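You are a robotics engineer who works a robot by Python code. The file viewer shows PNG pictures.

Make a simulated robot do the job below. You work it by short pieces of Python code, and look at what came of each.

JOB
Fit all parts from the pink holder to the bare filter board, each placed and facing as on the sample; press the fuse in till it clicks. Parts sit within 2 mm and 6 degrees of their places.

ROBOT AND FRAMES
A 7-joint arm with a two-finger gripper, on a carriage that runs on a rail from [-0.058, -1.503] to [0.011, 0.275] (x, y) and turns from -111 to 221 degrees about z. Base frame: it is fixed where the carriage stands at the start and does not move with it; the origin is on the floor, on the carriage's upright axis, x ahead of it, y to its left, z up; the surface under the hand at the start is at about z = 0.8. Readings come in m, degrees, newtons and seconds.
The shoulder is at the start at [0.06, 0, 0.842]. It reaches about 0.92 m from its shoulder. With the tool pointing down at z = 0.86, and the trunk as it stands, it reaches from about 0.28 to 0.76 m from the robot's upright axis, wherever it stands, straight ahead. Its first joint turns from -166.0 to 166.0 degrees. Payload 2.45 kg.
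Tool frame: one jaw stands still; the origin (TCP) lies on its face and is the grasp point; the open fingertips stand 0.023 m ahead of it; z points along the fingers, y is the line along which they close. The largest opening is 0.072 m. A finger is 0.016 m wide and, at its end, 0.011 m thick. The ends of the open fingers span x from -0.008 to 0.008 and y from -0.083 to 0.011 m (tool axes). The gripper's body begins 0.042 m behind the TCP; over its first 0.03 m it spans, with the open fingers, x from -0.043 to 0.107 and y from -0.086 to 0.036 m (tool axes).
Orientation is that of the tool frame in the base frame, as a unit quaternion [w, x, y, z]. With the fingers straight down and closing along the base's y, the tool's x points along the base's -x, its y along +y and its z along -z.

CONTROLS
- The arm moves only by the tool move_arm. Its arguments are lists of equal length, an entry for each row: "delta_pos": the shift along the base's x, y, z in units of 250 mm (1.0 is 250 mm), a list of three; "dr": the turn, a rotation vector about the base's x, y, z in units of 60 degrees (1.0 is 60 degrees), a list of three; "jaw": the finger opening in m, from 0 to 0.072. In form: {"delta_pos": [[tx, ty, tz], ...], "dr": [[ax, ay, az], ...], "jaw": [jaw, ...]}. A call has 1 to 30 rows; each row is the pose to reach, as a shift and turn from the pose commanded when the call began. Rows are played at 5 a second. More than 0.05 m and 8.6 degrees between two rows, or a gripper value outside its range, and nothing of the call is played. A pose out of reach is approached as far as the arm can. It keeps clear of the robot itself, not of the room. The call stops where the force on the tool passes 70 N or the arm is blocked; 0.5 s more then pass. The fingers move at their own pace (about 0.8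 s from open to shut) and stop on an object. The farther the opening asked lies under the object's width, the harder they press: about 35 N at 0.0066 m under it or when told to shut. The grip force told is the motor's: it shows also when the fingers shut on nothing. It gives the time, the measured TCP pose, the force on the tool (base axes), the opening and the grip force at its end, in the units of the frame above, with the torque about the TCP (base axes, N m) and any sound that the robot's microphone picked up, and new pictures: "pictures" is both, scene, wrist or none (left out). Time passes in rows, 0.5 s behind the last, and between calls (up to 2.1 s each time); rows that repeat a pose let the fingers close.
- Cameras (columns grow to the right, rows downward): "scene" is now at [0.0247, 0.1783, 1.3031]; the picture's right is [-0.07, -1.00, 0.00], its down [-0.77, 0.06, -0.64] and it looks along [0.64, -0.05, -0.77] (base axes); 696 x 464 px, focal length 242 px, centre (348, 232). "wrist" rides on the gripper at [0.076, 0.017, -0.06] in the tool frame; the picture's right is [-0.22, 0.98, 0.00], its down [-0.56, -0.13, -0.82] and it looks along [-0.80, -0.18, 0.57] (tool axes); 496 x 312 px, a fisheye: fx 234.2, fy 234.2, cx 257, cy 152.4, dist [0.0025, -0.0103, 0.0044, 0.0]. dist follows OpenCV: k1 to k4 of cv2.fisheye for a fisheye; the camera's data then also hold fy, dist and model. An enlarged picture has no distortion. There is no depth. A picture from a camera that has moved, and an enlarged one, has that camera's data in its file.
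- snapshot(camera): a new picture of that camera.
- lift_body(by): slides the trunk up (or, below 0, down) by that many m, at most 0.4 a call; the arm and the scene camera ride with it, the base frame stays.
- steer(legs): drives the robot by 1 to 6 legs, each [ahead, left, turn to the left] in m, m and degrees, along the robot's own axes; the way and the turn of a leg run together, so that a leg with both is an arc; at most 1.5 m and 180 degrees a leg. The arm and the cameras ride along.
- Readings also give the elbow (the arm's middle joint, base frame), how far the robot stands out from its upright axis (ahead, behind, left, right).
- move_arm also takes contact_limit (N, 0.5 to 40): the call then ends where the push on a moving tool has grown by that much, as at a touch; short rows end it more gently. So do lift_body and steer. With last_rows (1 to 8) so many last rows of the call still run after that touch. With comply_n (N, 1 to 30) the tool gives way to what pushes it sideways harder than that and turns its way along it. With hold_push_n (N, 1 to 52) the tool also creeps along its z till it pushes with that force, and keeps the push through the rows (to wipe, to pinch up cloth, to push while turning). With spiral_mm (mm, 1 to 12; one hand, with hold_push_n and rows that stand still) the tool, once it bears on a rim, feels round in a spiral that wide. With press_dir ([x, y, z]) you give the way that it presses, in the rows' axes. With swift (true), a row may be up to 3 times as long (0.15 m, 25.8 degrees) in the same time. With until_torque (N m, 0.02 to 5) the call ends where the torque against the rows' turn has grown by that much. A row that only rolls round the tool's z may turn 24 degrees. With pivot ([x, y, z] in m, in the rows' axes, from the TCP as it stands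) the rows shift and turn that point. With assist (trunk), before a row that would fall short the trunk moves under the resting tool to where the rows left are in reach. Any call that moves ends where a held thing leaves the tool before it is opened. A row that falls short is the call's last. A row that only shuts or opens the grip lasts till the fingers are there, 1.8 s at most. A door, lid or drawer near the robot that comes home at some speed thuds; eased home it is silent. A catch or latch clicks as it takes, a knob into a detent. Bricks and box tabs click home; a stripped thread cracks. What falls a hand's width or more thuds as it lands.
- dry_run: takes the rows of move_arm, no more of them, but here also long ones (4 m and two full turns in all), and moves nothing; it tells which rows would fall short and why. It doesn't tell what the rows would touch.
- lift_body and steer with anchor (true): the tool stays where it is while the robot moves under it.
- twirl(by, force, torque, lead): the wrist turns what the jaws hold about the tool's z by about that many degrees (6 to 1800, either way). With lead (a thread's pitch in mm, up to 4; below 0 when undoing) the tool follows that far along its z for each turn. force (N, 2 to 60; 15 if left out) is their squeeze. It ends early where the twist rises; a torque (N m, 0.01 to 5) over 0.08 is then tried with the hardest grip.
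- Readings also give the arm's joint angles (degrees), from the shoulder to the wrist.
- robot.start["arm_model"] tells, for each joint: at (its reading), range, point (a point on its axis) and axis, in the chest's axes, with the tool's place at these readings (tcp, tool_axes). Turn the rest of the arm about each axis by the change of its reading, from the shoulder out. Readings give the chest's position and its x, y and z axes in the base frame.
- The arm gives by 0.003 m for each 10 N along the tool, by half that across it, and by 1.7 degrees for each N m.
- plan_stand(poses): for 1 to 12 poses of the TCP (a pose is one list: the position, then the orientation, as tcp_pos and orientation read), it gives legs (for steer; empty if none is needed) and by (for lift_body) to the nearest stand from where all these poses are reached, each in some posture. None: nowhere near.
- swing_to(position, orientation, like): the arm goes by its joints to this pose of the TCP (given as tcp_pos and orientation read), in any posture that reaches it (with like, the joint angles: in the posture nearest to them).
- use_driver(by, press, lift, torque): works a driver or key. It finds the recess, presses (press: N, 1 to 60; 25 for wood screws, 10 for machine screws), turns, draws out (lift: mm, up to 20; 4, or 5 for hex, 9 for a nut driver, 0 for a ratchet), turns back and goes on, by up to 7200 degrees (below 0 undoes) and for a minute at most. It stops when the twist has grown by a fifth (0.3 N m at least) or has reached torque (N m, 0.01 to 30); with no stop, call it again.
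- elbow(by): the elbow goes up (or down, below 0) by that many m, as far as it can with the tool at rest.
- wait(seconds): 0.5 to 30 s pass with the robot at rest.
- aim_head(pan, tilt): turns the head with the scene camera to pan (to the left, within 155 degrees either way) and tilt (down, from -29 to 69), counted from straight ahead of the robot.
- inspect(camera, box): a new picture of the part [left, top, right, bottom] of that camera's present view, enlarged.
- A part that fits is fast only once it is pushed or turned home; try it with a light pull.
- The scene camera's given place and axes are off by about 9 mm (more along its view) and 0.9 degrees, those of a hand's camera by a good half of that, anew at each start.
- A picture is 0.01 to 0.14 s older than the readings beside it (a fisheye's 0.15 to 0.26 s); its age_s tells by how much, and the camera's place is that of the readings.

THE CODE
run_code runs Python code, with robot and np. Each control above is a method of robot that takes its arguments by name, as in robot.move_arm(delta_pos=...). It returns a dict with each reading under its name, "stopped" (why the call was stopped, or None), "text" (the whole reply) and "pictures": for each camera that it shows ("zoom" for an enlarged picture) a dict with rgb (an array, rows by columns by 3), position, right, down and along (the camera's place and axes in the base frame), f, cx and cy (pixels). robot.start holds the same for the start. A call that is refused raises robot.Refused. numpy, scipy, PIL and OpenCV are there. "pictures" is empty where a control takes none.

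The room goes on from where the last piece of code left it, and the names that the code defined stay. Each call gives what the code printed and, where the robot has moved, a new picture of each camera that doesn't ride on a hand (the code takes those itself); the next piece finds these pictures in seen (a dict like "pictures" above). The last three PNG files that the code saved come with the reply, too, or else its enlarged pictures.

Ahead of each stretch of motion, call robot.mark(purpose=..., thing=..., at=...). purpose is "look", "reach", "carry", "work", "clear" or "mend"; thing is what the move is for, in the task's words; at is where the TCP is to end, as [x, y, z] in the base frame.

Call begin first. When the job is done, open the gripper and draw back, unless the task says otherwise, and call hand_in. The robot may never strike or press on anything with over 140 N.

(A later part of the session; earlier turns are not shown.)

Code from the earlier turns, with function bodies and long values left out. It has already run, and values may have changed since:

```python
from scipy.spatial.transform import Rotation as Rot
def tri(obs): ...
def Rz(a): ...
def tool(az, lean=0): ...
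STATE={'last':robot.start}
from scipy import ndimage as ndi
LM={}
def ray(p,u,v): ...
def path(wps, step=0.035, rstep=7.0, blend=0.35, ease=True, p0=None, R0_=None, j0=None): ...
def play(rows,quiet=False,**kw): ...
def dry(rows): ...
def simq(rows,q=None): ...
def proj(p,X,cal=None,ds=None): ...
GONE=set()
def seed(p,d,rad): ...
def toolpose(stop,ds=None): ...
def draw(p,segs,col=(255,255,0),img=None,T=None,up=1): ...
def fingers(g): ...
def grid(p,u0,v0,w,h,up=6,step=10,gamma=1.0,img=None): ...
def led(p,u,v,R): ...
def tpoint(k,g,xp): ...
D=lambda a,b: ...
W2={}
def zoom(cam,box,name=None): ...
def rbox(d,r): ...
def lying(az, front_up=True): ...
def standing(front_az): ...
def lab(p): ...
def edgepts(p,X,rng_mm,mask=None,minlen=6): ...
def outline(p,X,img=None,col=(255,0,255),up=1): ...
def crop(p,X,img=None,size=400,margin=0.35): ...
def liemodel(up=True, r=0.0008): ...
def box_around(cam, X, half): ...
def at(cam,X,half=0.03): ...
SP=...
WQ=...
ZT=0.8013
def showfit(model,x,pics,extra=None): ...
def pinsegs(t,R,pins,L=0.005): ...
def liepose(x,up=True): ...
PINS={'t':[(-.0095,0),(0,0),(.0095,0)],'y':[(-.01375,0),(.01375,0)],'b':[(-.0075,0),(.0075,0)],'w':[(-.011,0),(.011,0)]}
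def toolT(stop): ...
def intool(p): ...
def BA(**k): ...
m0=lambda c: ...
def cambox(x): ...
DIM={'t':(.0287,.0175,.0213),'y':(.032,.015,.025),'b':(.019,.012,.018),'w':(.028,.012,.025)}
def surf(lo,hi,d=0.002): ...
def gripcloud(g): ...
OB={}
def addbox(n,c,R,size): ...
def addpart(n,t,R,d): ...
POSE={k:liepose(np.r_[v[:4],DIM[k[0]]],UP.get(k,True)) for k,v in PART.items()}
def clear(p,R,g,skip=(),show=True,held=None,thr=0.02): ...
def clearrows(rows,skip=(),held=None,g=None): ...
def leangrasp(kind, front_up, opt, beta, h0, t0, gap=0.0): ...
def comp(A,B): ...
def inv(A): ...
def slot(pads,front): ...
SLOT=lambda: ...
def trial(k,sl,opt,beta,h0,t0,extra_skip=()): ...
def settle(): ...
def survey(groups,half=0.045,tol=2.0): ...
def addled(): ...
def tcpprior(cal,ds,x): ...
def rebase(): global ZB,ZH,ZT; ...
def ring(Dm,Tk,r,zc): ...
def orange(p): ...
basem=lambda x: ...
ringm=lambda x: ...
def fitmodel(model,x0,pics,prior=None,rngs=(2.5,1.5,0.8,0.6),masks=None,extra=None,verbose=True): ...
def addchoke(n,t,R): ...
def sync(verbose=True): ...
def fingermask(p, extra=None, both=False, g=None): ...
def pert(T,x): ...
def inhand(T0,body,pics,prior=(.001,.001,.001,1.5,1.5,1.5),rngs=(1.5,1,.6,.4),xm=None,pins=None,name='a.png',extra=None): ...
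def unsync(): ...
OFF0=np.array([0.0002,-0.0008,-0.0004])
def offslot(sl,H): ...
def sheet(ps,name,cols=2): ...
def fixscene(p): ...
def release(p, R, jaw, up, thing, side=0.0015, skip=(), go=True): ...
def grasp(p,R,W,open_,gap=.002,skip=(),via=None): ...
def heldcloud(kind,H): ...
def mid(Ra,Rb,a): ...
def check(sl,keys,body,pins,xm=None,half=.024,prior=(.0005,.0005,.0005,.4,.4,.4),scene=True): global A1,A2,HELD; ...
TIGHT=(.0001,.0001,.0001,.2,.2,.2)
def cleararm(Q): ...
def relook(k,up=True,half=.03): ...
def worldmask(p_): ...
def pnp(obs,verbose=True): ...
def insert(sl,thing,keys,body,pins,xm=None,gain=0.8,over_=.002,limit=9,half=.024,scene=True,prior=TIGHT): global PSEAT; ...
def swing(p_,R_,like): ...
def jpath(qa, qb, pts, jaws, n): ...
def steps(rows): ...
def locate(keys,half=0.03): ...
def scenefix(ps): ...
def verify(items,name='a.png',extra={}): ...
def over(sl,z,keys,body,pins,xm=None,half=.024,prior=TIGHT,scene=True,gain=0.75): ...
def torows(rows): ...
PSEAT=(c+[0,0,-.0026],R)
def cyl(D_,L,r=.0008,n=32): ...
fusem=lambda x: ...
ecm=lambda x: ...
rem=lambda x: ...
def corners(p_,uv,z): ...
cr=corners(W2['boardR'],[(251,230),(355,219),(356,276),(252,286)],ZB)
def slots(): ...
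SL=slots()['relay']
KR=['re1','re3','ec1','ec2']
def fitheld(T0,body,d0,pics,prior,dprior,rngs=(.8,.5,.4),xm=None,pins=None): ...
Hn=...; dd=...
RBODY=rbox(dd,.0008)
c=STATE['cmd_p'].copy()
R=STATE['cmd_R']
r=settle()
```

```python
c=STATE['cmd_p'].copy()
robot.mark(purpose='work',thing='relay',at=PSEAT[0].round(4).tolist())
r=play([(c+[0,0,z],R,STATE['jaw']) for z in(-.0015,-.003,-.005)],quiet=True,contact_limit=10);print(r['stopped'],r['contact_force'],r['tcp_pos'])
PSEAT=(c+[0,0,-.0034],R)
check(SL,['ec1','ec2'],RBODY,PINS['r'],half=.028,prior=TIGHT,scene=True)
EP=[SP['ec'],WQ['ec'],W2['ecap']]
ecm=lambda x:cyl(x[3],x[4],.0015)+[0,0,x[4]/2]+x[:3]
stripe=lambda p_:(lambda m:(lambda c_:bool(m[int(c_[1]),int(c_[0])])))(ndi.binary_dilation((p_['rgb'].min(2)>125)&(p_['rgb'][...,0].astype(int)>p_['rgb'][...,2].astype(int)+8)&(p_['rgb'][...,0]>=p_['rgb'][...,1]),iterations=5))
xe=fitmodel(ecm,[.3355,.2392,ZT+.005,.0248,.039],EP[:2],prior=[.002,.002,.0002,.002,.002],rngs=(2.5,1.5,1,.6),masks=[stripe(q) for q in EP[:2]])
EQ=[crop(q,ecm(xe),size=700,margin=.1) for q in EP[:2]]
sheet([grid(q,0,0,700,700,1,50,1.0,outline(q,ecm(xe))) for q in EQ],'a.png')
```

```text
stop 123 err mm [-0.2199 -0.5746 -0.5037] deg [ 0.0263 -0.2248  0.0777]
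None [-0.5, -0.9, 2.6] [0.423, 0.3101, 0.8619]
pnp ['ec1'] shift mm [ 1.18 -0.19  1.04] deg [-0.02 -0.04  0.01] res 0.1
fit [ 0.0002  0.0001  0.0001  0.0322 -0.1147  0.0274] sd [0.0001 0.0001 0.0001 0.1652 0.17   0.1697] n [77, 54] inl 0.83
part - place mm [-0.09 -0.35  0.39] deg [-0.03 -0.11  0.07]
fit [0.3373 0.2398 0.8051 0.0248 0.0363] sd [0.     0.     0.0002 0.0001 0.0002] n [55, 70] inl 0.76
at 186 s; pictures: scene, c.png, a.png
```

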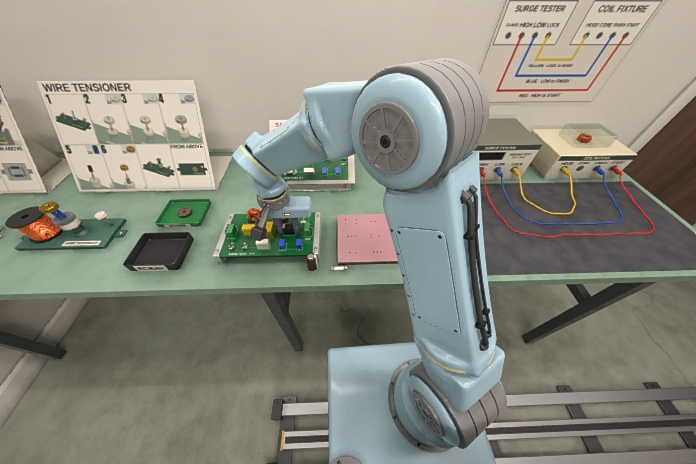

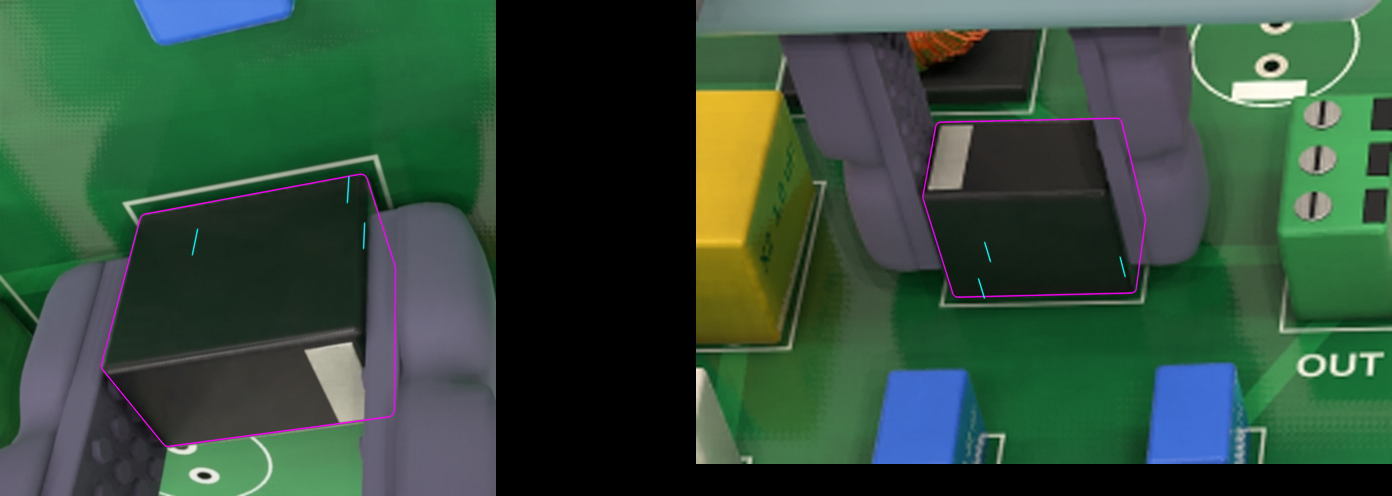

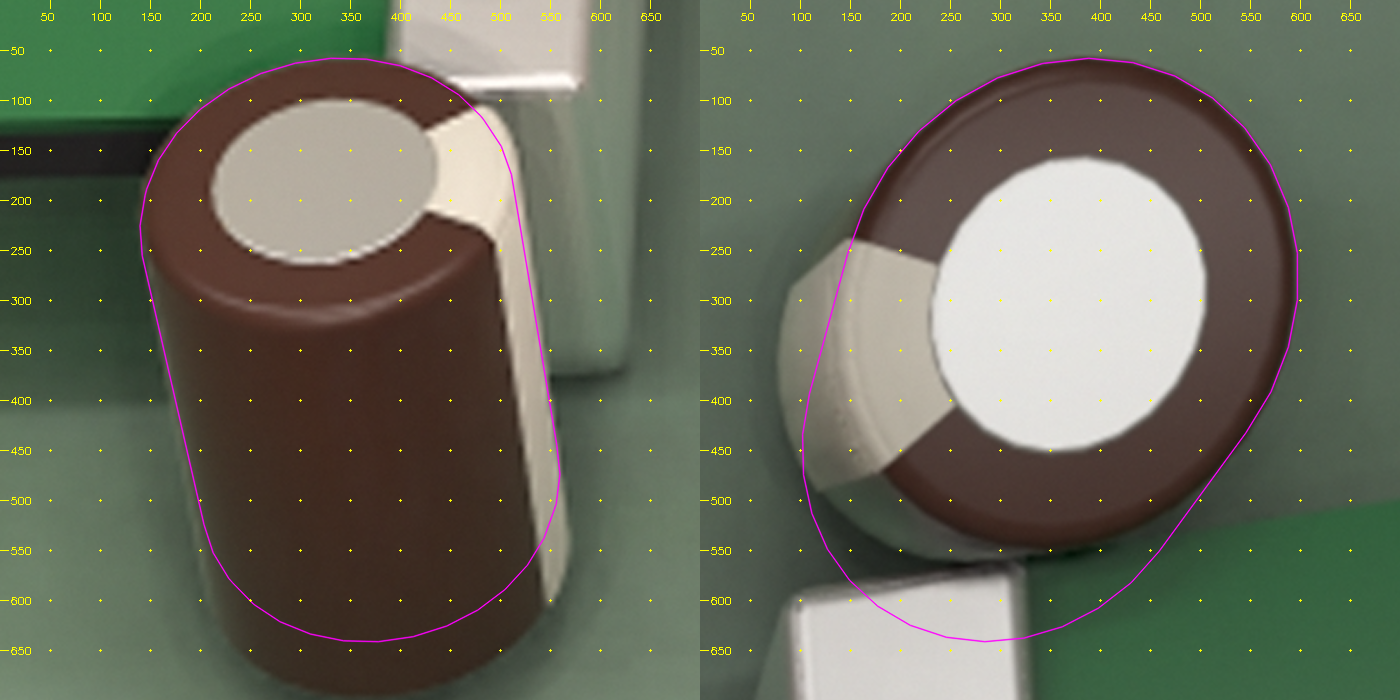

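```python
def ecT(x): return np.array(x[:3]),Rot.from_rotvec(np.radians([x[3],x[4],0])).as_matrix()
ecm=lambda x:(cyl(x[5],x[6],.0012)+[0,0,x[6]/2])@ecT(x)[1].T+x[:3]
top=tri([(EQ[0],324,182),(EQ[1],368,304)]);print('top',top)
EP=[SP['ec'],WQ['ec'],zoom('scene',[290,240,350,280])]
xe=fitmodel(ecm,[.3328,.2385,ZT+.005,0,8,.025,.038],EP[:2],prior=[.002,.002,.0002,3,3,.001,.002],rngs=(1.5,1,.6,.5),masks=[stripe(q) for q in EP[:2]])
T=ecT(xe);tc=T[0]+T[1][:,2]*xe[6];print(tc)
def onplane(p_,u,v,c_,n_):
    o,d_=ray(p_,u,v);return o+d_*((c_-o)@n_)/(d_@n_)
for q,uv in((EQ[0],[(425,131),(425,210)]),(EQ[1],[(240,263),(255,407)])):
    P=np.array([(onplane(q,*a_,top[0],T[1][:,2])-top[0])@T[1] for a_ in uv]);an=np.degrees(np.arctan2(P[:,1],P[:,0]));print(an,an.mean(),np.linalg.norm(P,axis=1))
sheet([outline(q,ecm(xe)) for q in [crop(q,ecm(xe),size=500,margin=.1) for q in EP]],'a.png',3)
```

```text
top (array([0.3381, 0.2396, 0.8427]), [0.15, 0.15])
fit [ 0.3317  0.239   0.805  -0.7133  9.8775  0.0248  0.0381] sd [0.0001 0.0001 0.0001 0.1302 0.1278 0.0001 0.0001] n [75, 101] inl 0.86
[0.3382 0.2395 0.8425]
[ -56.8233 -115.4482] -86.13574475020553 [0.0076 0.0074]
[-116.4173  -58.5867] -87.50200782626432 [0.0075 0.0078]
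at 186 s; pictures: a.png
```

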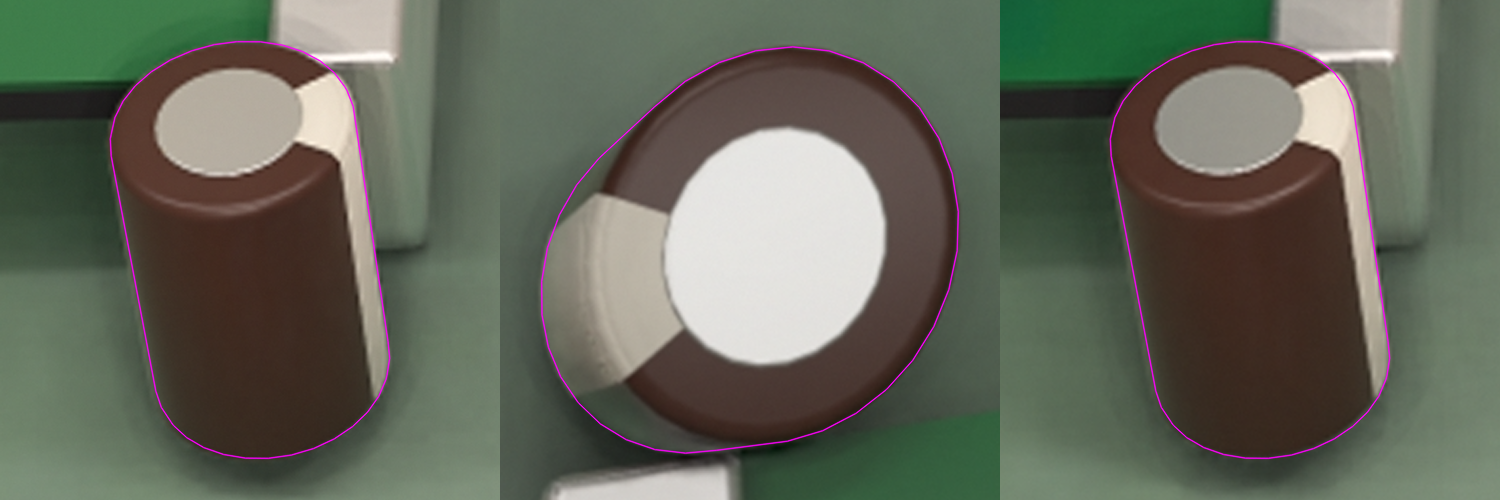

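```python
addpart('relayS',*SL,DIM['r']);GONE.update({'re1','re2','re3'})
p,R=PSEAT
release(p,R,0.035,[p+R[:,1]*.003+[0,0,.04]],'relay',side=.002)
sync_off=STATE['off'].copy();STATE['off']=OFF0.copy();STATE['offR']=np.eye(3)
POSE['ec']=(T[0],T[1]@Rz(-86.4));DIM['e']=(.025,.025,.038);PINS['e']=[(.005,0),(-.005,0)];addpart('ec',*POSE['ec'],(.0248,.022,.038))
GE=(np.array([-.0124,0,.016+.023]),tool(270))
p,R=comp(POSE['ec'],GE);print(p,R);clear(p,R,.032,('ec',));clear(*comp(slots()['ec'],GE),.031)
pre=p+R[:,1]*.003-R[:,2]*.029
p0,R0c=STATE['cmd_p'],STATE['cmd_R']
rows=path([(pre+[.008,.008,.028],R,0.033),(pre,R,0.033,0.018)],step=.035,rstep=8)
clearrows(rows);Q=simq(rows);print(Q[::3].round(0));cleararm(Q);d=dry(rows)
robot.mark(purpose='reach',thing='brown capacitor',at=p.round(4).tolist())
r=play(rows,quiet=True);print(r['stopped'],r['contact_force'],r['joint angles']);settle()
locate(['h22','h23','h12','ec1'],.03)
A=at('wrist',OB['ec'][0],.034);B=at('scene',OB['ec'][0],.03)
x=fitmodel(ecm,xe,[A],prior=[.001,.001,.0002,.2,.2,.0001,.0001],rngs=(2,1.5,1,.6),masks=[(lambda m1,m2:lambda c_:m1(c_) or m2(c_))(worldmask(A),stripe(A))]);print(x-xe)
sheet([outline(A,ecm(x)),outline(B,ecm(xe))],'a.png')
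```

```text
path: fix/relayS 1.0@0; mov/relayS 4.8@1; mov/OUT 7.8@0; fix/board 8.3@0; mov/board 8.5@0; fix/yB 11.5@0
stop 124 err mm [-1.4319  0.8275 -0.4957] deg [ 0.0263 -0.2248  0.0777]
None [-1.0, 0.0, -0.2] 0.035
[0.3376 0.2518 0.8434] [[-0.9832 -0.0629 -0.1715]
 [-0.0617  0.998  -0.0124]
 [ 0.172  -0.0016 -0.9851]]
  mov/board 2.6; mov/railR 3.2; fix/board 5.4; mov/fuse 16.2; fix/railR 16.6; fix/bB 18.2; fix/table 19.0; mov/table 19.1
  mov/OUT 1.1; mov/relayS 12.2; fix/board 16.0; mov/board 16.0
  path: fix/ec 7.6@5; mov/ec 9.4@5; mov/railR 9.8@5; mov/board 13.8@5; fix/board 14.1@5; fix/bB 17.0@4
[[-26.  20.  19. 101. -26.  73.  28.   0.]
 [-21.  14.  22. 113. -19.  73.  18.   0.]]
  arm: 
6 rows: every row is in reach
stop 125 err mm [-0.5562  0.9013  0.6283] deg [ 0.3985 -0.0174 -0.0689]
None [0.3, 0.4, 1.1] [-21.3, 14.3, 21.5, 116.3, -17.3, 68.0, 19.6]
pnp ['h0', 'h16', 'h22', 'h23', 'h24', 'h4'] shift mm [ 0.25  0.97 -0.41] deg [ 0.07  0.02 -0.03] res 0.25
fit [ 0.3317  0.2395  0.805  -0.5573  9.7856  0.0248  0.0381] sd [0.0001 0.0001 0.0002 0.1416 0.1674 0.0001 0.0001] n [108] inl 0.9
[ 0.0001  0.0005  0.      0.156  -0.0919  0.0001 -0.    ]
at 190 s; pictures: scene, a.png
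```

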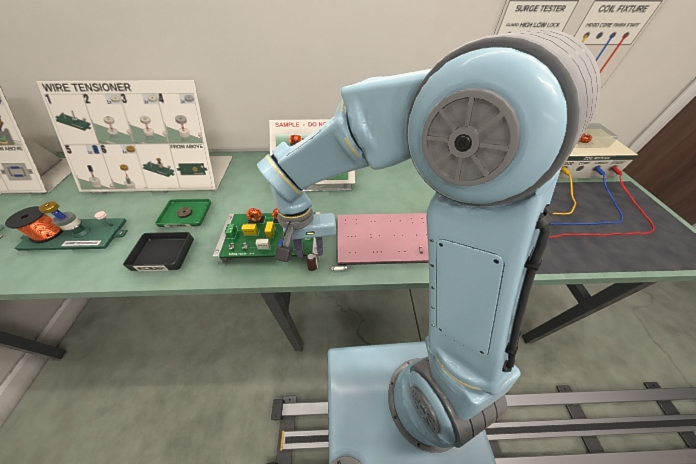

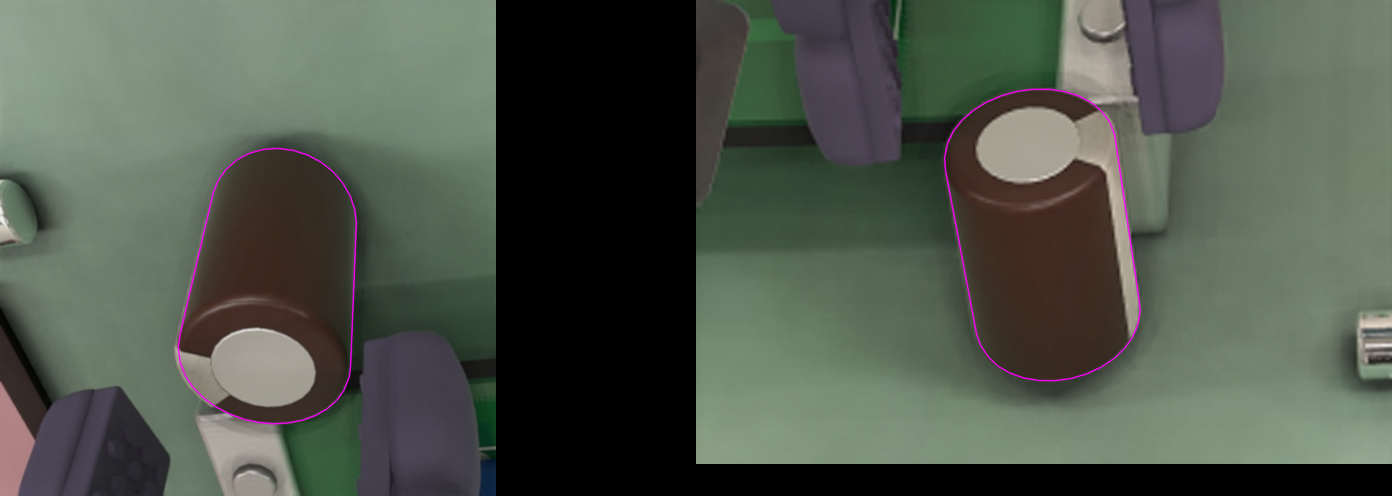

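```python
T=ecT(x);POSE['ec']=(T[0],T[1]@Rz(-86.4));addpart('ec',*POSE['ec'],(.0248,.022,.038))
GE=(np.array([-.0124,-.001,.0205+.023]),tool(270));sync();p,R=comp(POSE['ec'],GE);print((STATE['cmd_p']-p)@R*1000);clear(*comp(slots()['ec'],GE),.029)
grasp(p,R,.025,0.033,gap=.0025,via=[(p+R[:,1]*.003-R[:,2]*.016,R,.033,.009)])
locate(['h22','h23','h12'],.03)
EB=cyl(.0249,.0381,.0012)+[0,0,.01905]
tt=toolpose(STATE['stop']);H0=comp(inv(tt),POSE['ec']);print(H0[0],inv(GE)[0]);H0[0][1]=-.012
A1=at('wrist',OB['ec'][0],0.03);A2=at('scene',OB['ec'][0],0.028)
HELD=inhand(H0,EB,[A1,A2],prior=(.0007,.0007,.0004,1,1,.01),xm=stripe,pins=PINS['e'],name='c.png');print(HELD)
```

```text
true-cmd mm [-0.12  1.28  0.35] deg [ 0.32 -0.08 -0.22] total [ 0.1  0.5 -0. ]
[ -0.9527   3.933  -24.7531]
  mov/OUT 3.1; mov/relayS 12.8
  path: fix/ec 0.5@4; mov/railR 2.5@1; mov/board 3.2@4; mov/ec 5.9@1; fix/board 6.4@4; fix/railR 17.7@4; fix/bB 18.5@0
stop 127 err mm [ 2.088  -0.0552 -1.6935] deg [-0.3076  0.0571  0.2214]
None [-0.03, 0.0, 0.13] 0.0234 33.2
pnp ['h13', 'h14', 'h15', 'h16', 'h17', 'h22', 'h23', 'h24', 'h4', 'h5'] shift mm [ 0.65 -1.02 -0.29] deg [ 0.04 -0.   -0.09] res 0.16
[ 0.0006 -0.0118  0.042 ] [-0.001  -0.0124  0.0435]
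fit [ 0.0002  0.0004 -0.0002 -0.1347 -0.6621  0.    ] sd [0.0001 0.0001 0.0001 0.2391 0.2234 0.01  ] n [81, 66] inl 0.83
(array([ 0.0008, -0.0116,  0.0418]), array([[ 0.0023, -0.9999,  0.0143],
       [-1.    , -0.0024, -0.0087],
       [ 0.0087, -0.0143, -0.9999]]))
at 192 s; pictures: scene, c.png
```

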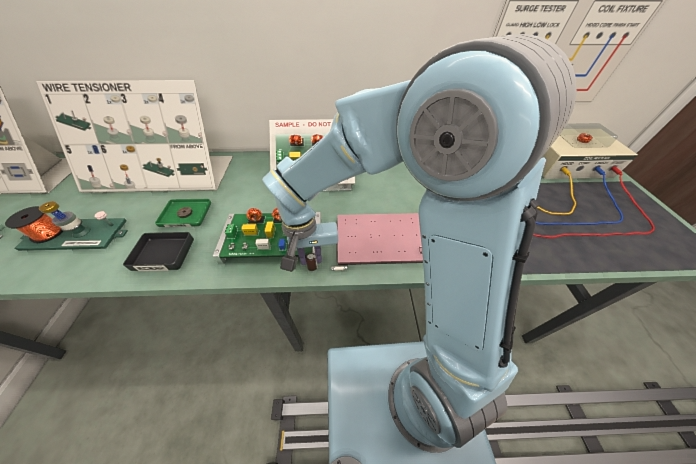

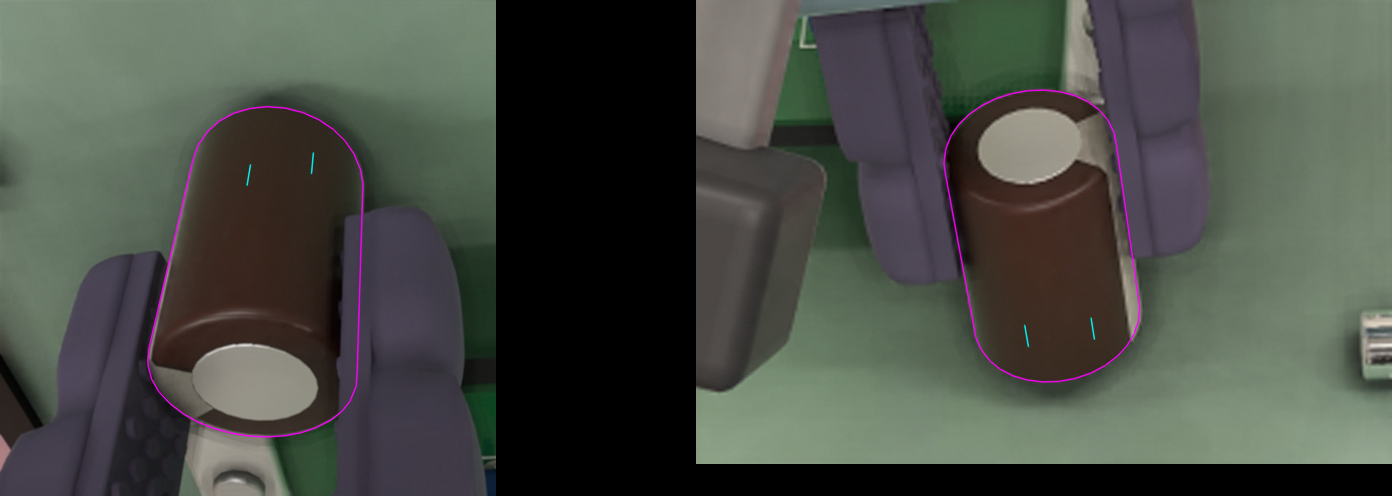

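```python
import inspect as _ins
print(STATE['cmd_p'], STATE['jaw'], STATE['off'])
print(HELD)
print(slots()['ec'])
print(list(OB.keys()))
s=robot.snapshot(camera='scene'); w=robot.snapshot(camera='wrist')
from PIL import Image
Image.fromarray(s['pictures']['scene']['rgb']).save('s.png')
Image.fromarray(w['pictures']['wrist']['rgb']).resize((992,624)).save('w.png')
```

```text
[0.3373 0.2528 0.8481] 0.014000000000000002 [ 0.0001  0.0005 -0.    ]
(array([ 0.0008, -0.0116,  0.0418]), array([[ 0.0023, -0.9999,  0.0143],
       [-1.    , -0.0024, -0.0087],
       [ 0.0087, -0.0143, -0.9999]]))
(array([0.4668, 0.2624, 0.8342]), array([[-0.9993, -0.0383,  0.    ],
       [ 0.0383, -0.9993,  0.    ],
       [ 0.    ,  0.    ,  1.    ]]))
['table', 'holder', 'board', 'railL', 'railR', 'clipL', 'clipR', 'card', 'sampleparts', 'sampletall', 'stand', 'wall', 'mat', 'cable', 'tester', 'ec', 'fuse', 'blacktray', 'greentray', 'chRbase', 'chR', 'IN', 'chLbase', 'chL', 'yB', 'yA', 'bA', 'bB', 'cradle', 'OUT', 'wS', 'relayS']
at 192 s; pictures: s.png, w.png
```

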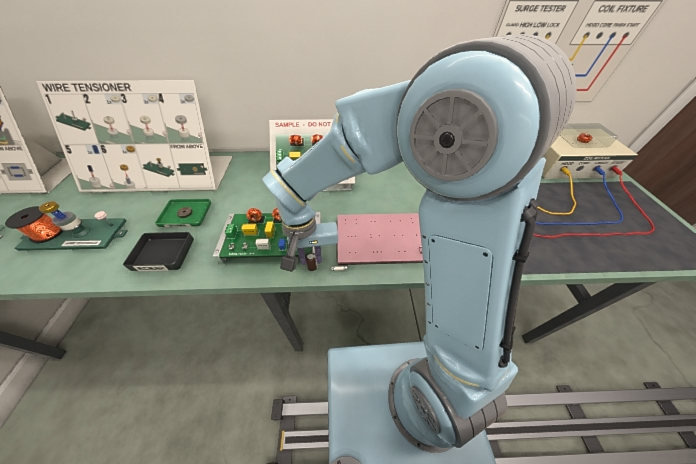

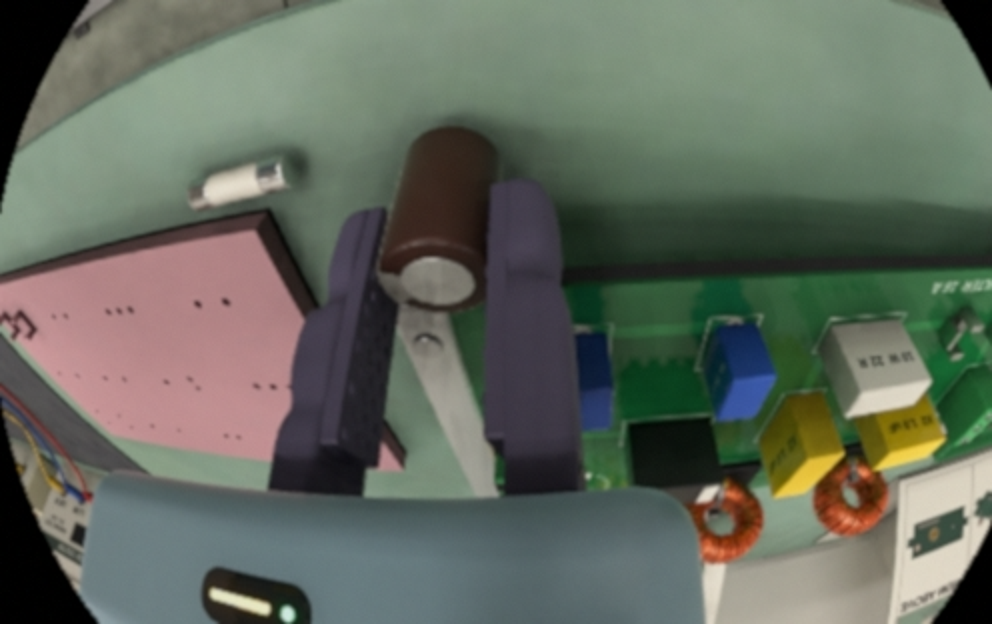

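```python
OBEC=OB.pop('ec',None); unsync(); SL=slots()['ec']
p0,R0c=STATE['cmd_p'].copy(),STATE['cmd_R'].copy()
pS,RS=comp(SL,inv(HELD))
print('now',p0,R0c.round(3));print('seat',pS,RS.round(3))
print('part now',comp((p0,R0c),HELD))
hc=heldcloud('e',HELD)
zt=pS[2]
wps=[(p0+[-0.004,0,0.02],R0c,None,.015),(p0+[-0.002,0,0.085],mid(R0c,RS,0.1),None,.03),(np.r_[(p0[:2]+pS[:2])/2,zt+0.06],mid(R0c,RS,0.6),None),(pS+[0,0,0.045],RS,None),(pS+[0,0,0.011],RS,None,.018)]
rows=path(wps)
print(len(rows))
clearrows(rows,(),held=hc,g=0.025)
clearrows(rows[3:],(),held=hc,g=0.025)
Q=simq(rows);print(np.round(Q[::3] if not isinstance(Q,tuple) else Q[0][::3],0))
dry(rows)
clear(pS,RS,0.025,())
clear(pS,RS,0.029,())
```

```text
now [0.3374 0.2515 0.8477] [[-0.983 -0.067 -0.171]
 [-0.065  0.998 -0.016]
 [ 0.172 -0.004 -0.985]]
seat [0.4787 0.2605 0.8758] [[ 0.036  0.999 -0.008]
 [ 0.999 -0.036  0.015]
 [ 0.014 -0.009 -1.   ]]
part now (array([0.3302, 0.2392, 0.8068]), array([[ 0.0628,  0.9855,  0.1577],
       [-0.998 ,  0.0626,  0.0062],
       [-0.0038, -0.1578,  0.9875]]))
19
  path: held/railR 1.3@0; held/board 2.0@0; mov/railR 3.9@0; mov/board 4.5@0; held/table 5.5@0; fix/board 7.7@0; mov/OUT 10.8@18; fix/railR 16.9@0; mov/relayS 17.6@18; held/OUT 19.2@17
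  path: held/board 6.0@15; held/railR 9.1@0; mov/OUT 10.8@15; mov/relayS 17.6@15; held/OUT 19.2@14
[[-22.  15.  21. 119. -17.  64.  21.   0.]
 [-21.   9.  20. 112. -19.  78.  24.   0.]
 [-22.  11.  17. 108. -19.  78.  42.   0.]
 [-24.  13.  14. 105. -20.  78.  61.   0.]
 [-26.  16.  10. 100. -21.  76.  81.   0.]
 [-28.  21.   5.  95. -22.  76. 100.   0.]
 [-29.  23.   4.  98. -20.  70. 106.   0.]]
19 rows: every row is in reach
  mov/OUT 6.5; mov/relayS 16.8; fix/board 18.5; mov/board 18.8
  mov/OUT 2.5; mov/relayS 14.0; fix/board 18.5; mov/board 18.8
at 192 s; pictures: scene
```

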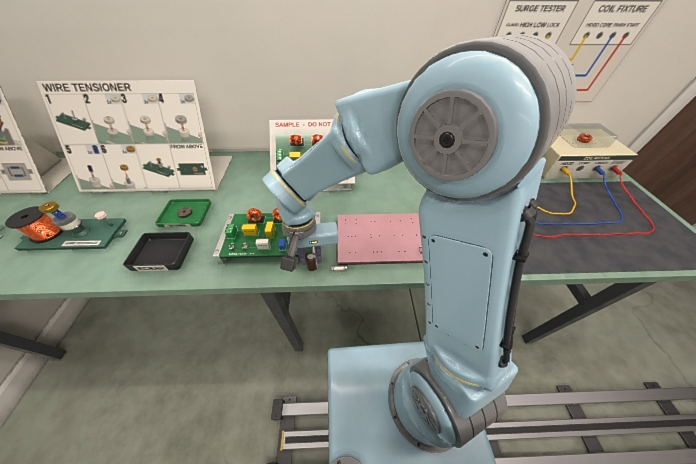

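```python
robot.mark(purpose='carry',thing='electrolytic capacitor',at=pS.round(4).tolist())
r=play(rows,quiet=True);print(r['stopped'],r['contact_force'],r['grip_width'])
settle()
w=robot.snapshot(camera='wrist')
Image.fromarray(w['pictures']['wrist']['rgb']).resize((992,624)).save('w.png')
print(GONE)
```

```text
stop 129 err mm [-1.0583  1.1944 -1.1457] deg [-0.4212  0.0887  0.2827]
None [-0.5, 0.2, -0.5] 0.0234
{'bA2', 'bB2', 'in2', 're2', 'chL4', 'chR1', 'in1', 'out3', 'bB1', 'yA1', 'out2', 'yB1', 'chR3', 're1', 'chL1', 'out1', 'w1', 'w2', 'chL3', 'chR2', 'chL2', 'yA2', 'chR4', 'yB2', 'in3', 'bA1', 're3'}
at 197 s; pictures: scene, w.png
```

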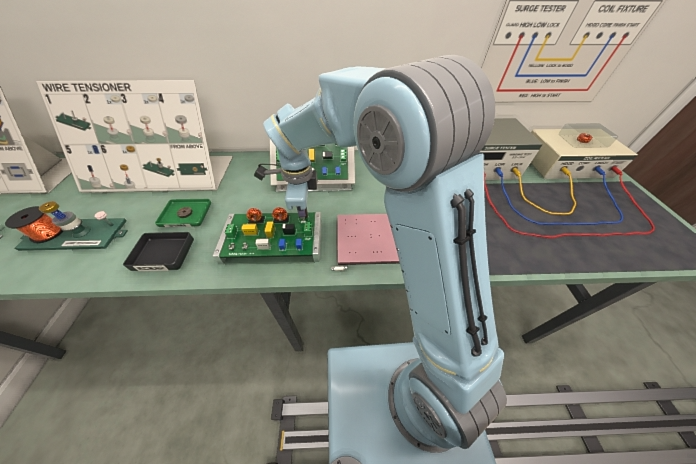

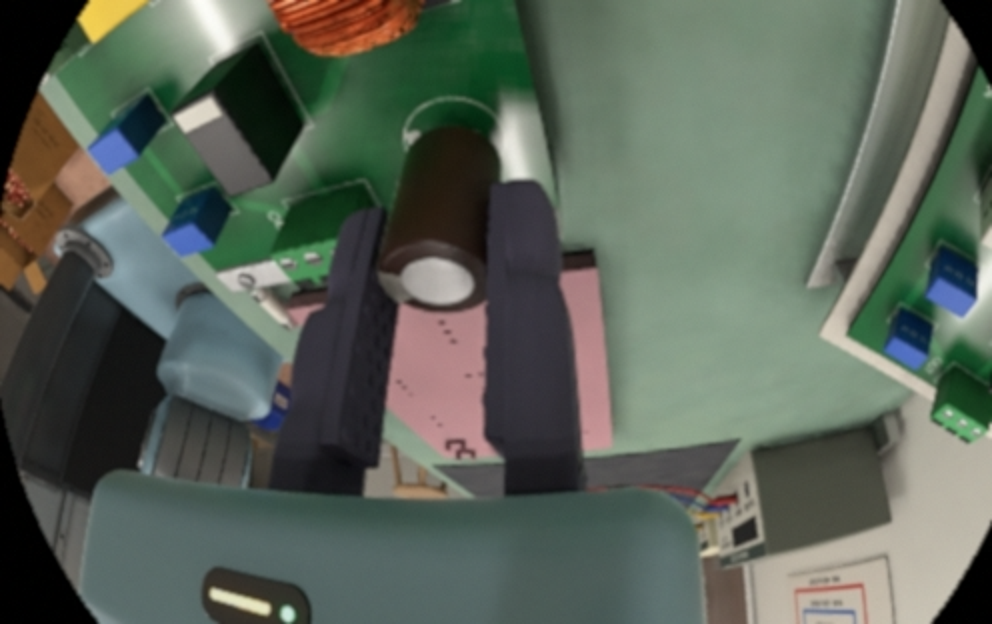

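```python
print({k:np.round(v,4).tolist() for k,v in LM.items()})
z1=at('wrist',SL[0]+[0,0,.005],0.03)
z2=at('scene',SL[0]+[0,0,.015],0.035)
Image.fromarray(z1['rgb']).resize((z1['rgb'].shape[1]*2,z1['rgb'].shape[0]*2),Image.BICUBIC).save('a.png');Image.fromarray(z2['rgb']).save('b.png')
```

```text
{'chL1': [0.4788, 0.4022, 0.8342], 'chL2': [0.4776, 0.3722, 0.8342], 'chL3': [0.4638, 0.4028, 0.8342], 'chL4': [0.4626, 0.3728, 0.8342], 'chR1': [0.4762, 0.3372, 0.8342], 'chR2': [0.4751, 0.3072, 0.8342], 'chR3': [0.4612, 0.3377, 0.8342], 'chR4': [0.46, 0.3078, 0.8342], 'ec1': [0.4718, 0.2622, 0.8342], 'ec2': [0.4618, 0.2626, 0.8342], 'in1': [0.4372, 0.4399, 0.8342], 'in2': [0.4277, 0.4403, 0.8342], 'in3': [0.4182, 0.4407, 0.8342], 'yA1': [0.4264, 0.406, 0.8342], 'yA2': [0.4253, 0.3786, 0.8342], 'yB1': [0.4376, 0.3427, 0.8342], 'yB2': [0.4102, 0.3438, 0.8342], 're1': [0.4262, 0.3071, 0.8342], 're2': [0.4186, 0.3074, 0.8342], 're3': [0.4216, 0.2852, 0.8342], 'out1': [0.4296, 0.2478, 0.8342], 'out2': [0.4201, 0.2482, 0.8342], 'out3': [0.4106, 0.2486, 0.8342], 'w1': [0.3786, 0.3651, 0.8342], 'w2': [0.3777, 0.3431, 0.8342], 'bA1': [0.3839, 0.3077, 0.8342], 'bA2': [0.3689, 0.3083, 0.8342], 'bB1': [0.3823, 0.2677, 0.8342], 'bB2': [0.3673, 0.2683, 0.8342], 'h0': [0.4758, 0.1498, 0.8122], 'h1': [0.4608, 0.1504, 0.8122], 'h2': [0.4746, 0.1198, 0.8122], 'h3': [0.4596, 0.1204, 0.8122], 'h4': [0.4655, 0.0781, 0.8122], 'h5': [0.4651, 0.068, 0.8122], 'h6': [0.4633, 0.0247, 0.8122], 'h7': [0.4623, -0.0027, 0.8122], 'h8': [0.4684, -0.0363, 0.8122], 'h9': [0.4534, -0.0357, 0.8122], 'h10': [0.4672, -0.0663, 0.8122], 'h11': [0.4522, -0.0657, 0.8122], 'h12': [0.4161, 0.1467, 0.8122], 'h13': [0.4157, 0.1372, 0.8122], 'h14': [0.4153, 0.1277, 0.8122], 'h15': [0.4175, 0.086, 0.8122], 'h16': [0.4099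, 0.0863, 0.8122], 'h17': [0.4128, 0.0641, 0.8122], 'h18': [0.4113, 0.0241, 0.8122], 'h19': [0.4103, 0.0021, 0.8122], 'h20': [0.4088, -0.0352, 0.8122], 'h21': [0.4078, -0.0626, 0.8122], 'h22': [0.364, 0.1467, 0.8122], 'h23': [0.3633, 0.1317, 0.8122], 'h24': [0.3616, 0.0867, 0.8122], 'h25': [0.3612, 0.0772, 0.8122], 'h26': [0.3608, 0.0677, 0.8122], 'h27': [0.359, 0.0227, 0.8122], 'h28': [0.3585, 0.0077, 0.8122]}
at 197 s; pictures: a.png, b.png
```

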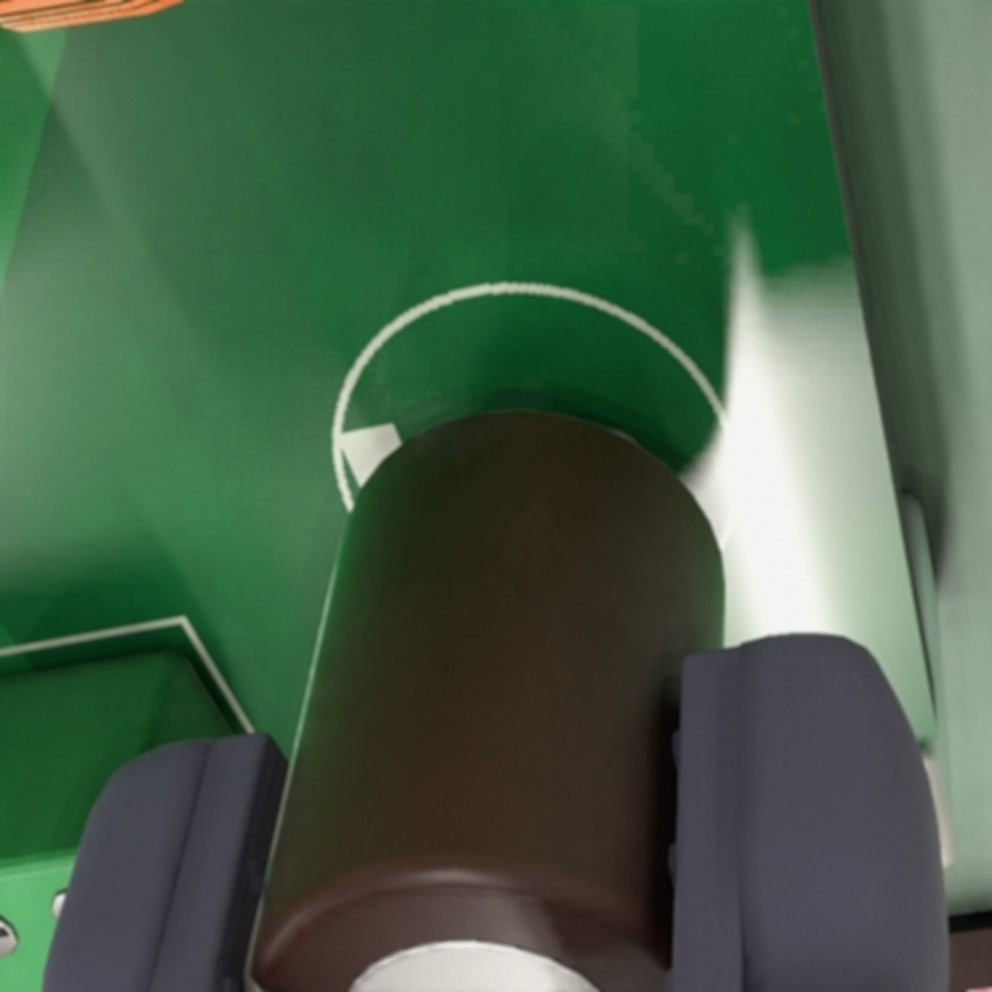

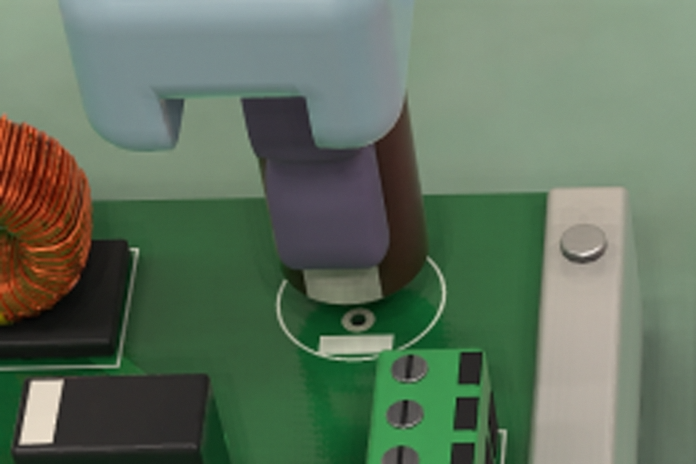

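```python
from scipy import ndimage as ndi
def ridge(p,C,rad,angs,rng=0.0016,minc=35):
    g=p['rgb'].astype(float)[...,[0,2]].mean(2);out=[]
    for a in angs:
        rr=rad+np.linspace(-rng,rng,41);X=C+np.outer(rr,[np.cos(a),np.sin(a),0]);uv=proj(p,X)
        if uv.min()<1 or uv[:,0].max()>g.shape[1]-2 or uv[:,1].max()>g.shape[0]-2:continue
        v=ndi.map_coordinates(g,[uv[:,1],uv[:,0]],order=1);k=v.argmax()
        if k<5 or k>35:continue
        b0,b1=v[:max(2,k-7)].mean(),v[min(39,k+8):].mean()
        if v[k]-max(b0,b1)<minc or abs(b0-b1)>20:continue
        w=np.clip(v-(v[k]+max(b0,b1))/2,0,None)
        if (w>0).sum()>12:continue
        out.append((a,(uv*w[:,None]).sum(0)/w.sum(),(rr*w).sum()/w.sum()))
    return out
scenefix([z2])
o=ridge(z2,SL[0],0.0135,np.radians(np.arange(0,360,5)),rng=.002,minc=25)
A=np.array([[1,np.cos(a),np.sin(a)] for a,_,_ in o]);b=np.array([r_ for *_,r_ in o]);print(len(o),np.linalg.lstsq(A,b,rcond=None)[0]*1000);print([(int(np.degrees(a)),round(r_*1000,2)) for a,_,r_ in o])
ps=locate(['h0','h4','h12','h15','h17','h24','h20','h6'],0.025)
o=ridge(z1,SL[0],0.0135,np.radians(np.arange(0,360,5)),rng=.002,minc=25)
A=np.array([[1,np.cos(a),np.sin(a)] for a,_,_ in o]);b=np.array([r_ for *_,r_ in o]);print(len(o),np.linalg.lstsq(A,b,rcond=None)[0]*1000);print([(int(np.degrees(a)),round(r_*1000,2)) for a,_,r_ in o])
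```

```text
scene fix n 0 [0. 0. 0.] [0. 0. 0.]
31 [13.8168  0.1675  0.0776]
[(75, np.float64(13.95)), (80, np.float64(13.9)), (85, np.float64(13.93)), (90, np.float64(13.87)), (95, np.float64(13.83)), (100, np.float64(13.87)), (105, np.float64(13.84)), (110, np.float64(13.86)), (115, np.float64(13.85)), (119, np.float64(13.83)), (125, np.float64(13.76)), (140, np.float64(13.73)), (145, np.float64(13.71)), (220, np.float64(13.66)), (225, np.float64(13.65)), (230, np.float64(13.64)), (235, np.float64(13.68)), (239, np.float64(13.65)), (245, np.float64(13.68)), (250, np.float64(13.71)), (260, np.float64(13.67)), (265, np.float64(13.77)), (270, np.float64(13.73)), (275, np.float64(13.72)), (280, np.float64(13.78)), (285, np.float64(13.73)), (290, np.float64(13.79)), (295, np.float64(13.83)), (300, np.float64(13.8)), (305, np.float64(13.81)), (310, np.float64(13.99))]
pnp ['h10', 'h12', 'h13', 'h14', 'h15', 'h16', 'h24', 'h25', 'h26', 'h27', 'h28', 'h8'] shift mm [-0.57 -1.82  1.39] deg [-0.02 -0.01 -0.09] res 0.17
26 [13.7933 -0.113   0.0713]
[(20, np.float64(13.71)), (25, np.float64(13.74)), (29, np.float64(13.74)), (35, np.float64(13.73)), (40, np.float64(13.73)), (45, np.float64(13.77)), (50, np.float64(13.76)), (55, np.float64(13.81)), (59, np.float64(13.82)), (65, np.float64(13.79)), (70, np.float64(13.81)), (75, np.float64(13.82)), (80, np.float64(13.85)), (85, np.float64(13.88)), (90, np.float64(13.87)), (95, np.float64(13.84)), (100, np.float64(13.88)), (105, np.float64(13.9)), (110, np.float64(13.9)), (115, np.float64(13.93)), (119, np.float64(13.91)), (125, np.float64(13.9)), (130, np.float64(13.91)), (135, np.float64(13.93)), (140, np.float64(13.91)), (145, np.float64(13.93))]
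at 197 s; pictures: 805_zoom.png, 806_zoom.png, 807_zoom.png
```

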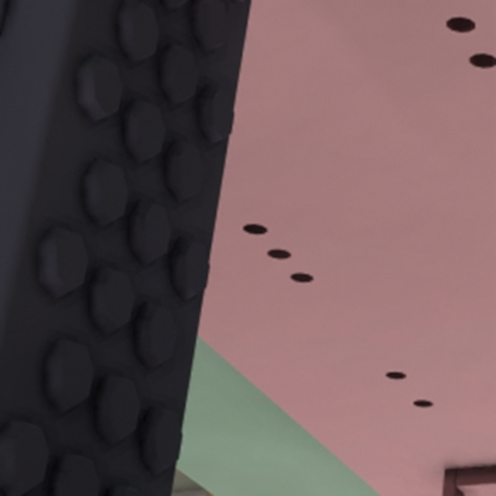

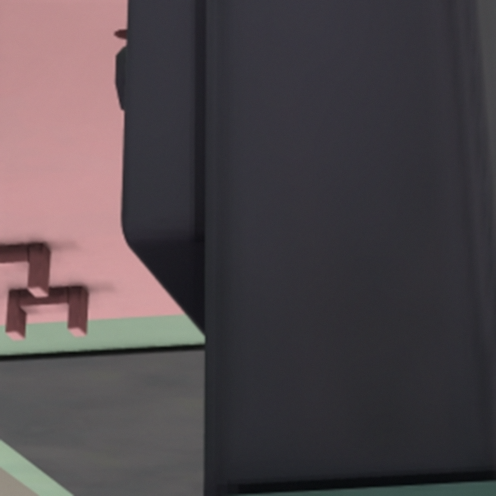

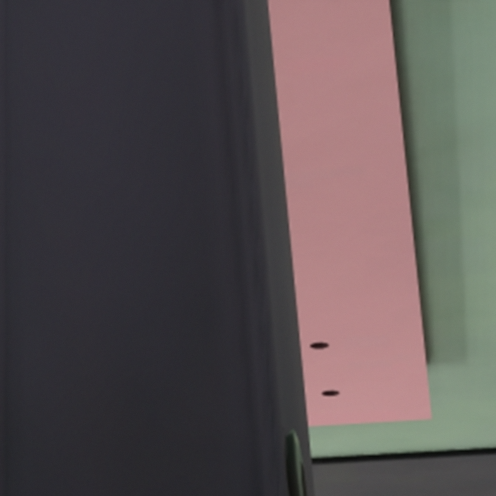

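```python
EK=['h12','h15','h24']
H0=HELD
check(SL,EK,EB,PINS['e'],stripe,.028,prior=(.0005,.0005,.0005,.8,.8,.3),scene=True)
print(HELD)
```

```text
pnp ['h12', 'h13', 'h14', 'h15', 'h16', 'h24', 'h25', 'h26', 'h27', 'h28'] shift mm [-0.53 -1.77  1.45] deg [-0.01 -0.01 -0.09] res 0.16
fit [-0.0002  0.0002  0.0004 -0.4228  0.0414  0.0045] sd [0.0001 0.0001 0.0001 0.4205 0.5698 0.2976] n [54, 38] inl 0.9
part - place mm [ 0.8  -0.23 10.28] deg [-0.22 -0.34  0.23]
(array([ 0.0006, -0.0114,  0.0421]), array([[ 0.0024, -0.9999,  0.0136],
       [-0.9999, -0.0026, -0.0161],
       [ 0.0161, -0.0136, -0.9998]]))
at 197 s; pictures: c.png
```

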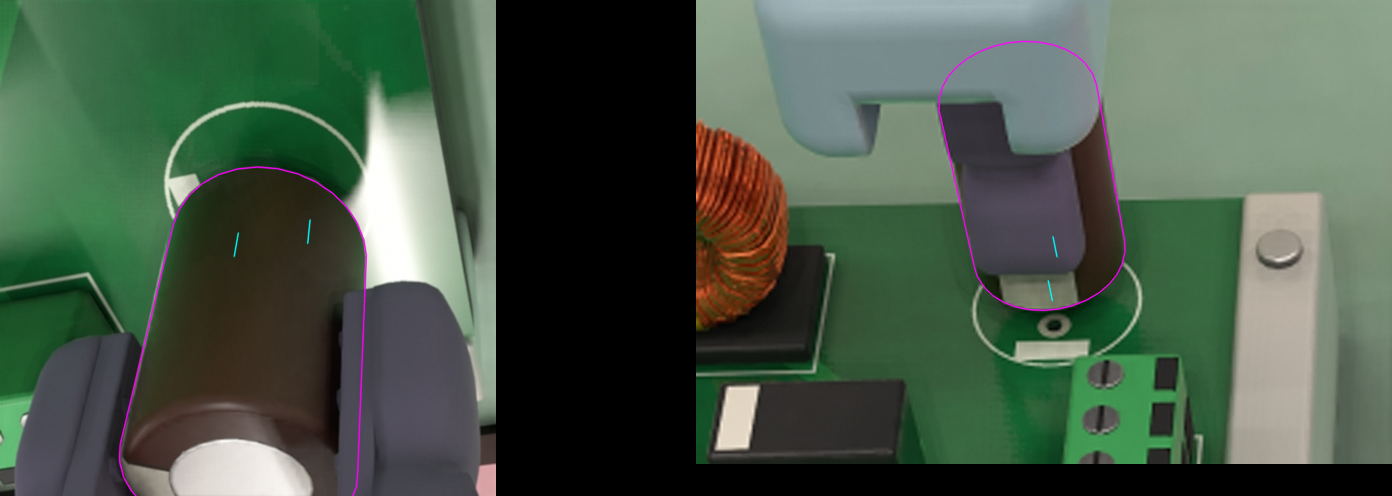

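```python
T=comp(toolpose(STATE['stop']),HELD)
g=A2['rgb'].astype(float).mean(2)
for z in (0.002,0.003,0.004):
    an=np.arange(-60,60,.25);X=np.c_[0.0125*np.cos(np.radians(an)),0.0125*np.sin(np.radians(an)),np.full(len(an),z)]@T[1].T+T[0]
    uv=proj(A2,X);v=ndi.map_coordinates(g,[uv[:,1],uv[:,0]],order=1);d=ndi.gaussian_filter1d(v,3,order=1)
    a0=an[(d*(an<-5)*(an>-40)).argmax()];a1=an[(d*(an>5)*(an<40)).argmin()];print(z,a0,a1,(a0+a1)/2)
```

```text
0.002 -32.75 26.0 -3.375
0.003 -32.0 26.5 -2.75
0.004 -31.5 27.0 -2.25
at 197 s; pictures: none, as the robot has not moved
```

```python
q=at('scene',T[0]+[-0.01,0,0.003],0.014)
segs=[]
for a in(-29,0,29):
    b=np.array([0.0125*np.cos(np.radians(a)),0.0125*np.sin(np.radians(a)),0]);segs.append((T[0]+T[1]@b,T[0]+T[1]@(b+[0,0,.02])))
im=draw(q,segs,(255,0,0),outline(q,EB@T[1].T+T[0]))
q2=at('wrist',T[0]+[-0.008,0,0.038],0.014)
segs=[]
for a in(-29,0,29):
    b=np.array([np.cos(np.radians(a)),np.sin(np.radians(a)),0]);segs.append((T[0]+T[1]@(b*.007+[0,0,.038]),T[0]+T[1]@(b*.0125+[0,0,.038])))
im2=draw(q2,segs,(255,0,0),outline(q2,EB@T[1].T+T[0]))
sheet([im,im2],'a.png',2)
```

```text
at 197 s; pictures: a.png
```

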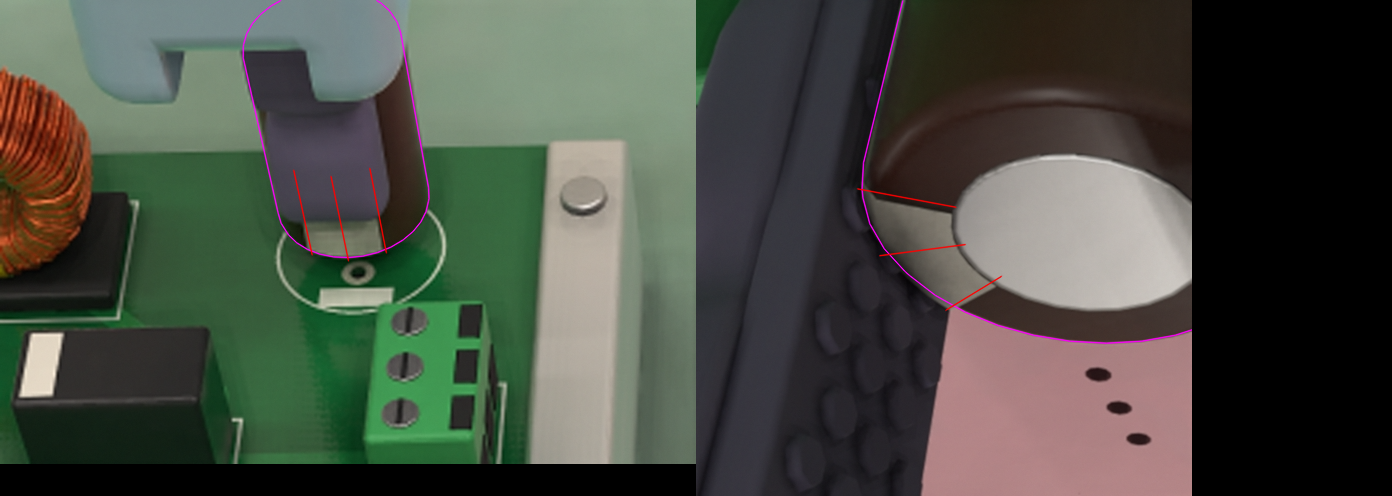

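```python
HELD=(HELD[0],HELD[1]@Rz(-0.8))
insert(SL,'electrolytic capacitor',EK,EB,PINS['e'],stripe,gain=0.85,over_=.002,limit=9,half=.028)
```

```text
true-cmd mm [ 0.73  0.22 -0.37] deg [-0.25  0.09  0.24] total [ 0.9 -0.6 -0.8]
stop 131 err mm [-1.2315  0.2094  1.6806] deg [ 0.2604 -0.3484 -0.0457]
None [0.4, -0.4, 4.7] [-0.06, 0.08, 0.01] 0.0234 []
pnp ['h12', 'h13', 'h14', 'h15', 'h16', 'h24', 'h25', 'h26', 'h27', 'h28'] shift mm [ 0.25 -2.11  0.73] deg [ 0.04  0.   -0.01] res 0.17
fit [ 0.0001 -0.      0.     -0.009  -0.0103  0.0015] sd [0.     0.     0.0001 0.1532 0.1748 0.1994] n [56, 35] inl 0.79
part - place mm [-0.48  0.34  0.06] deg [ 0.25 -0.45 -0.05]
at 198 s; pictures: scene, c.png
```

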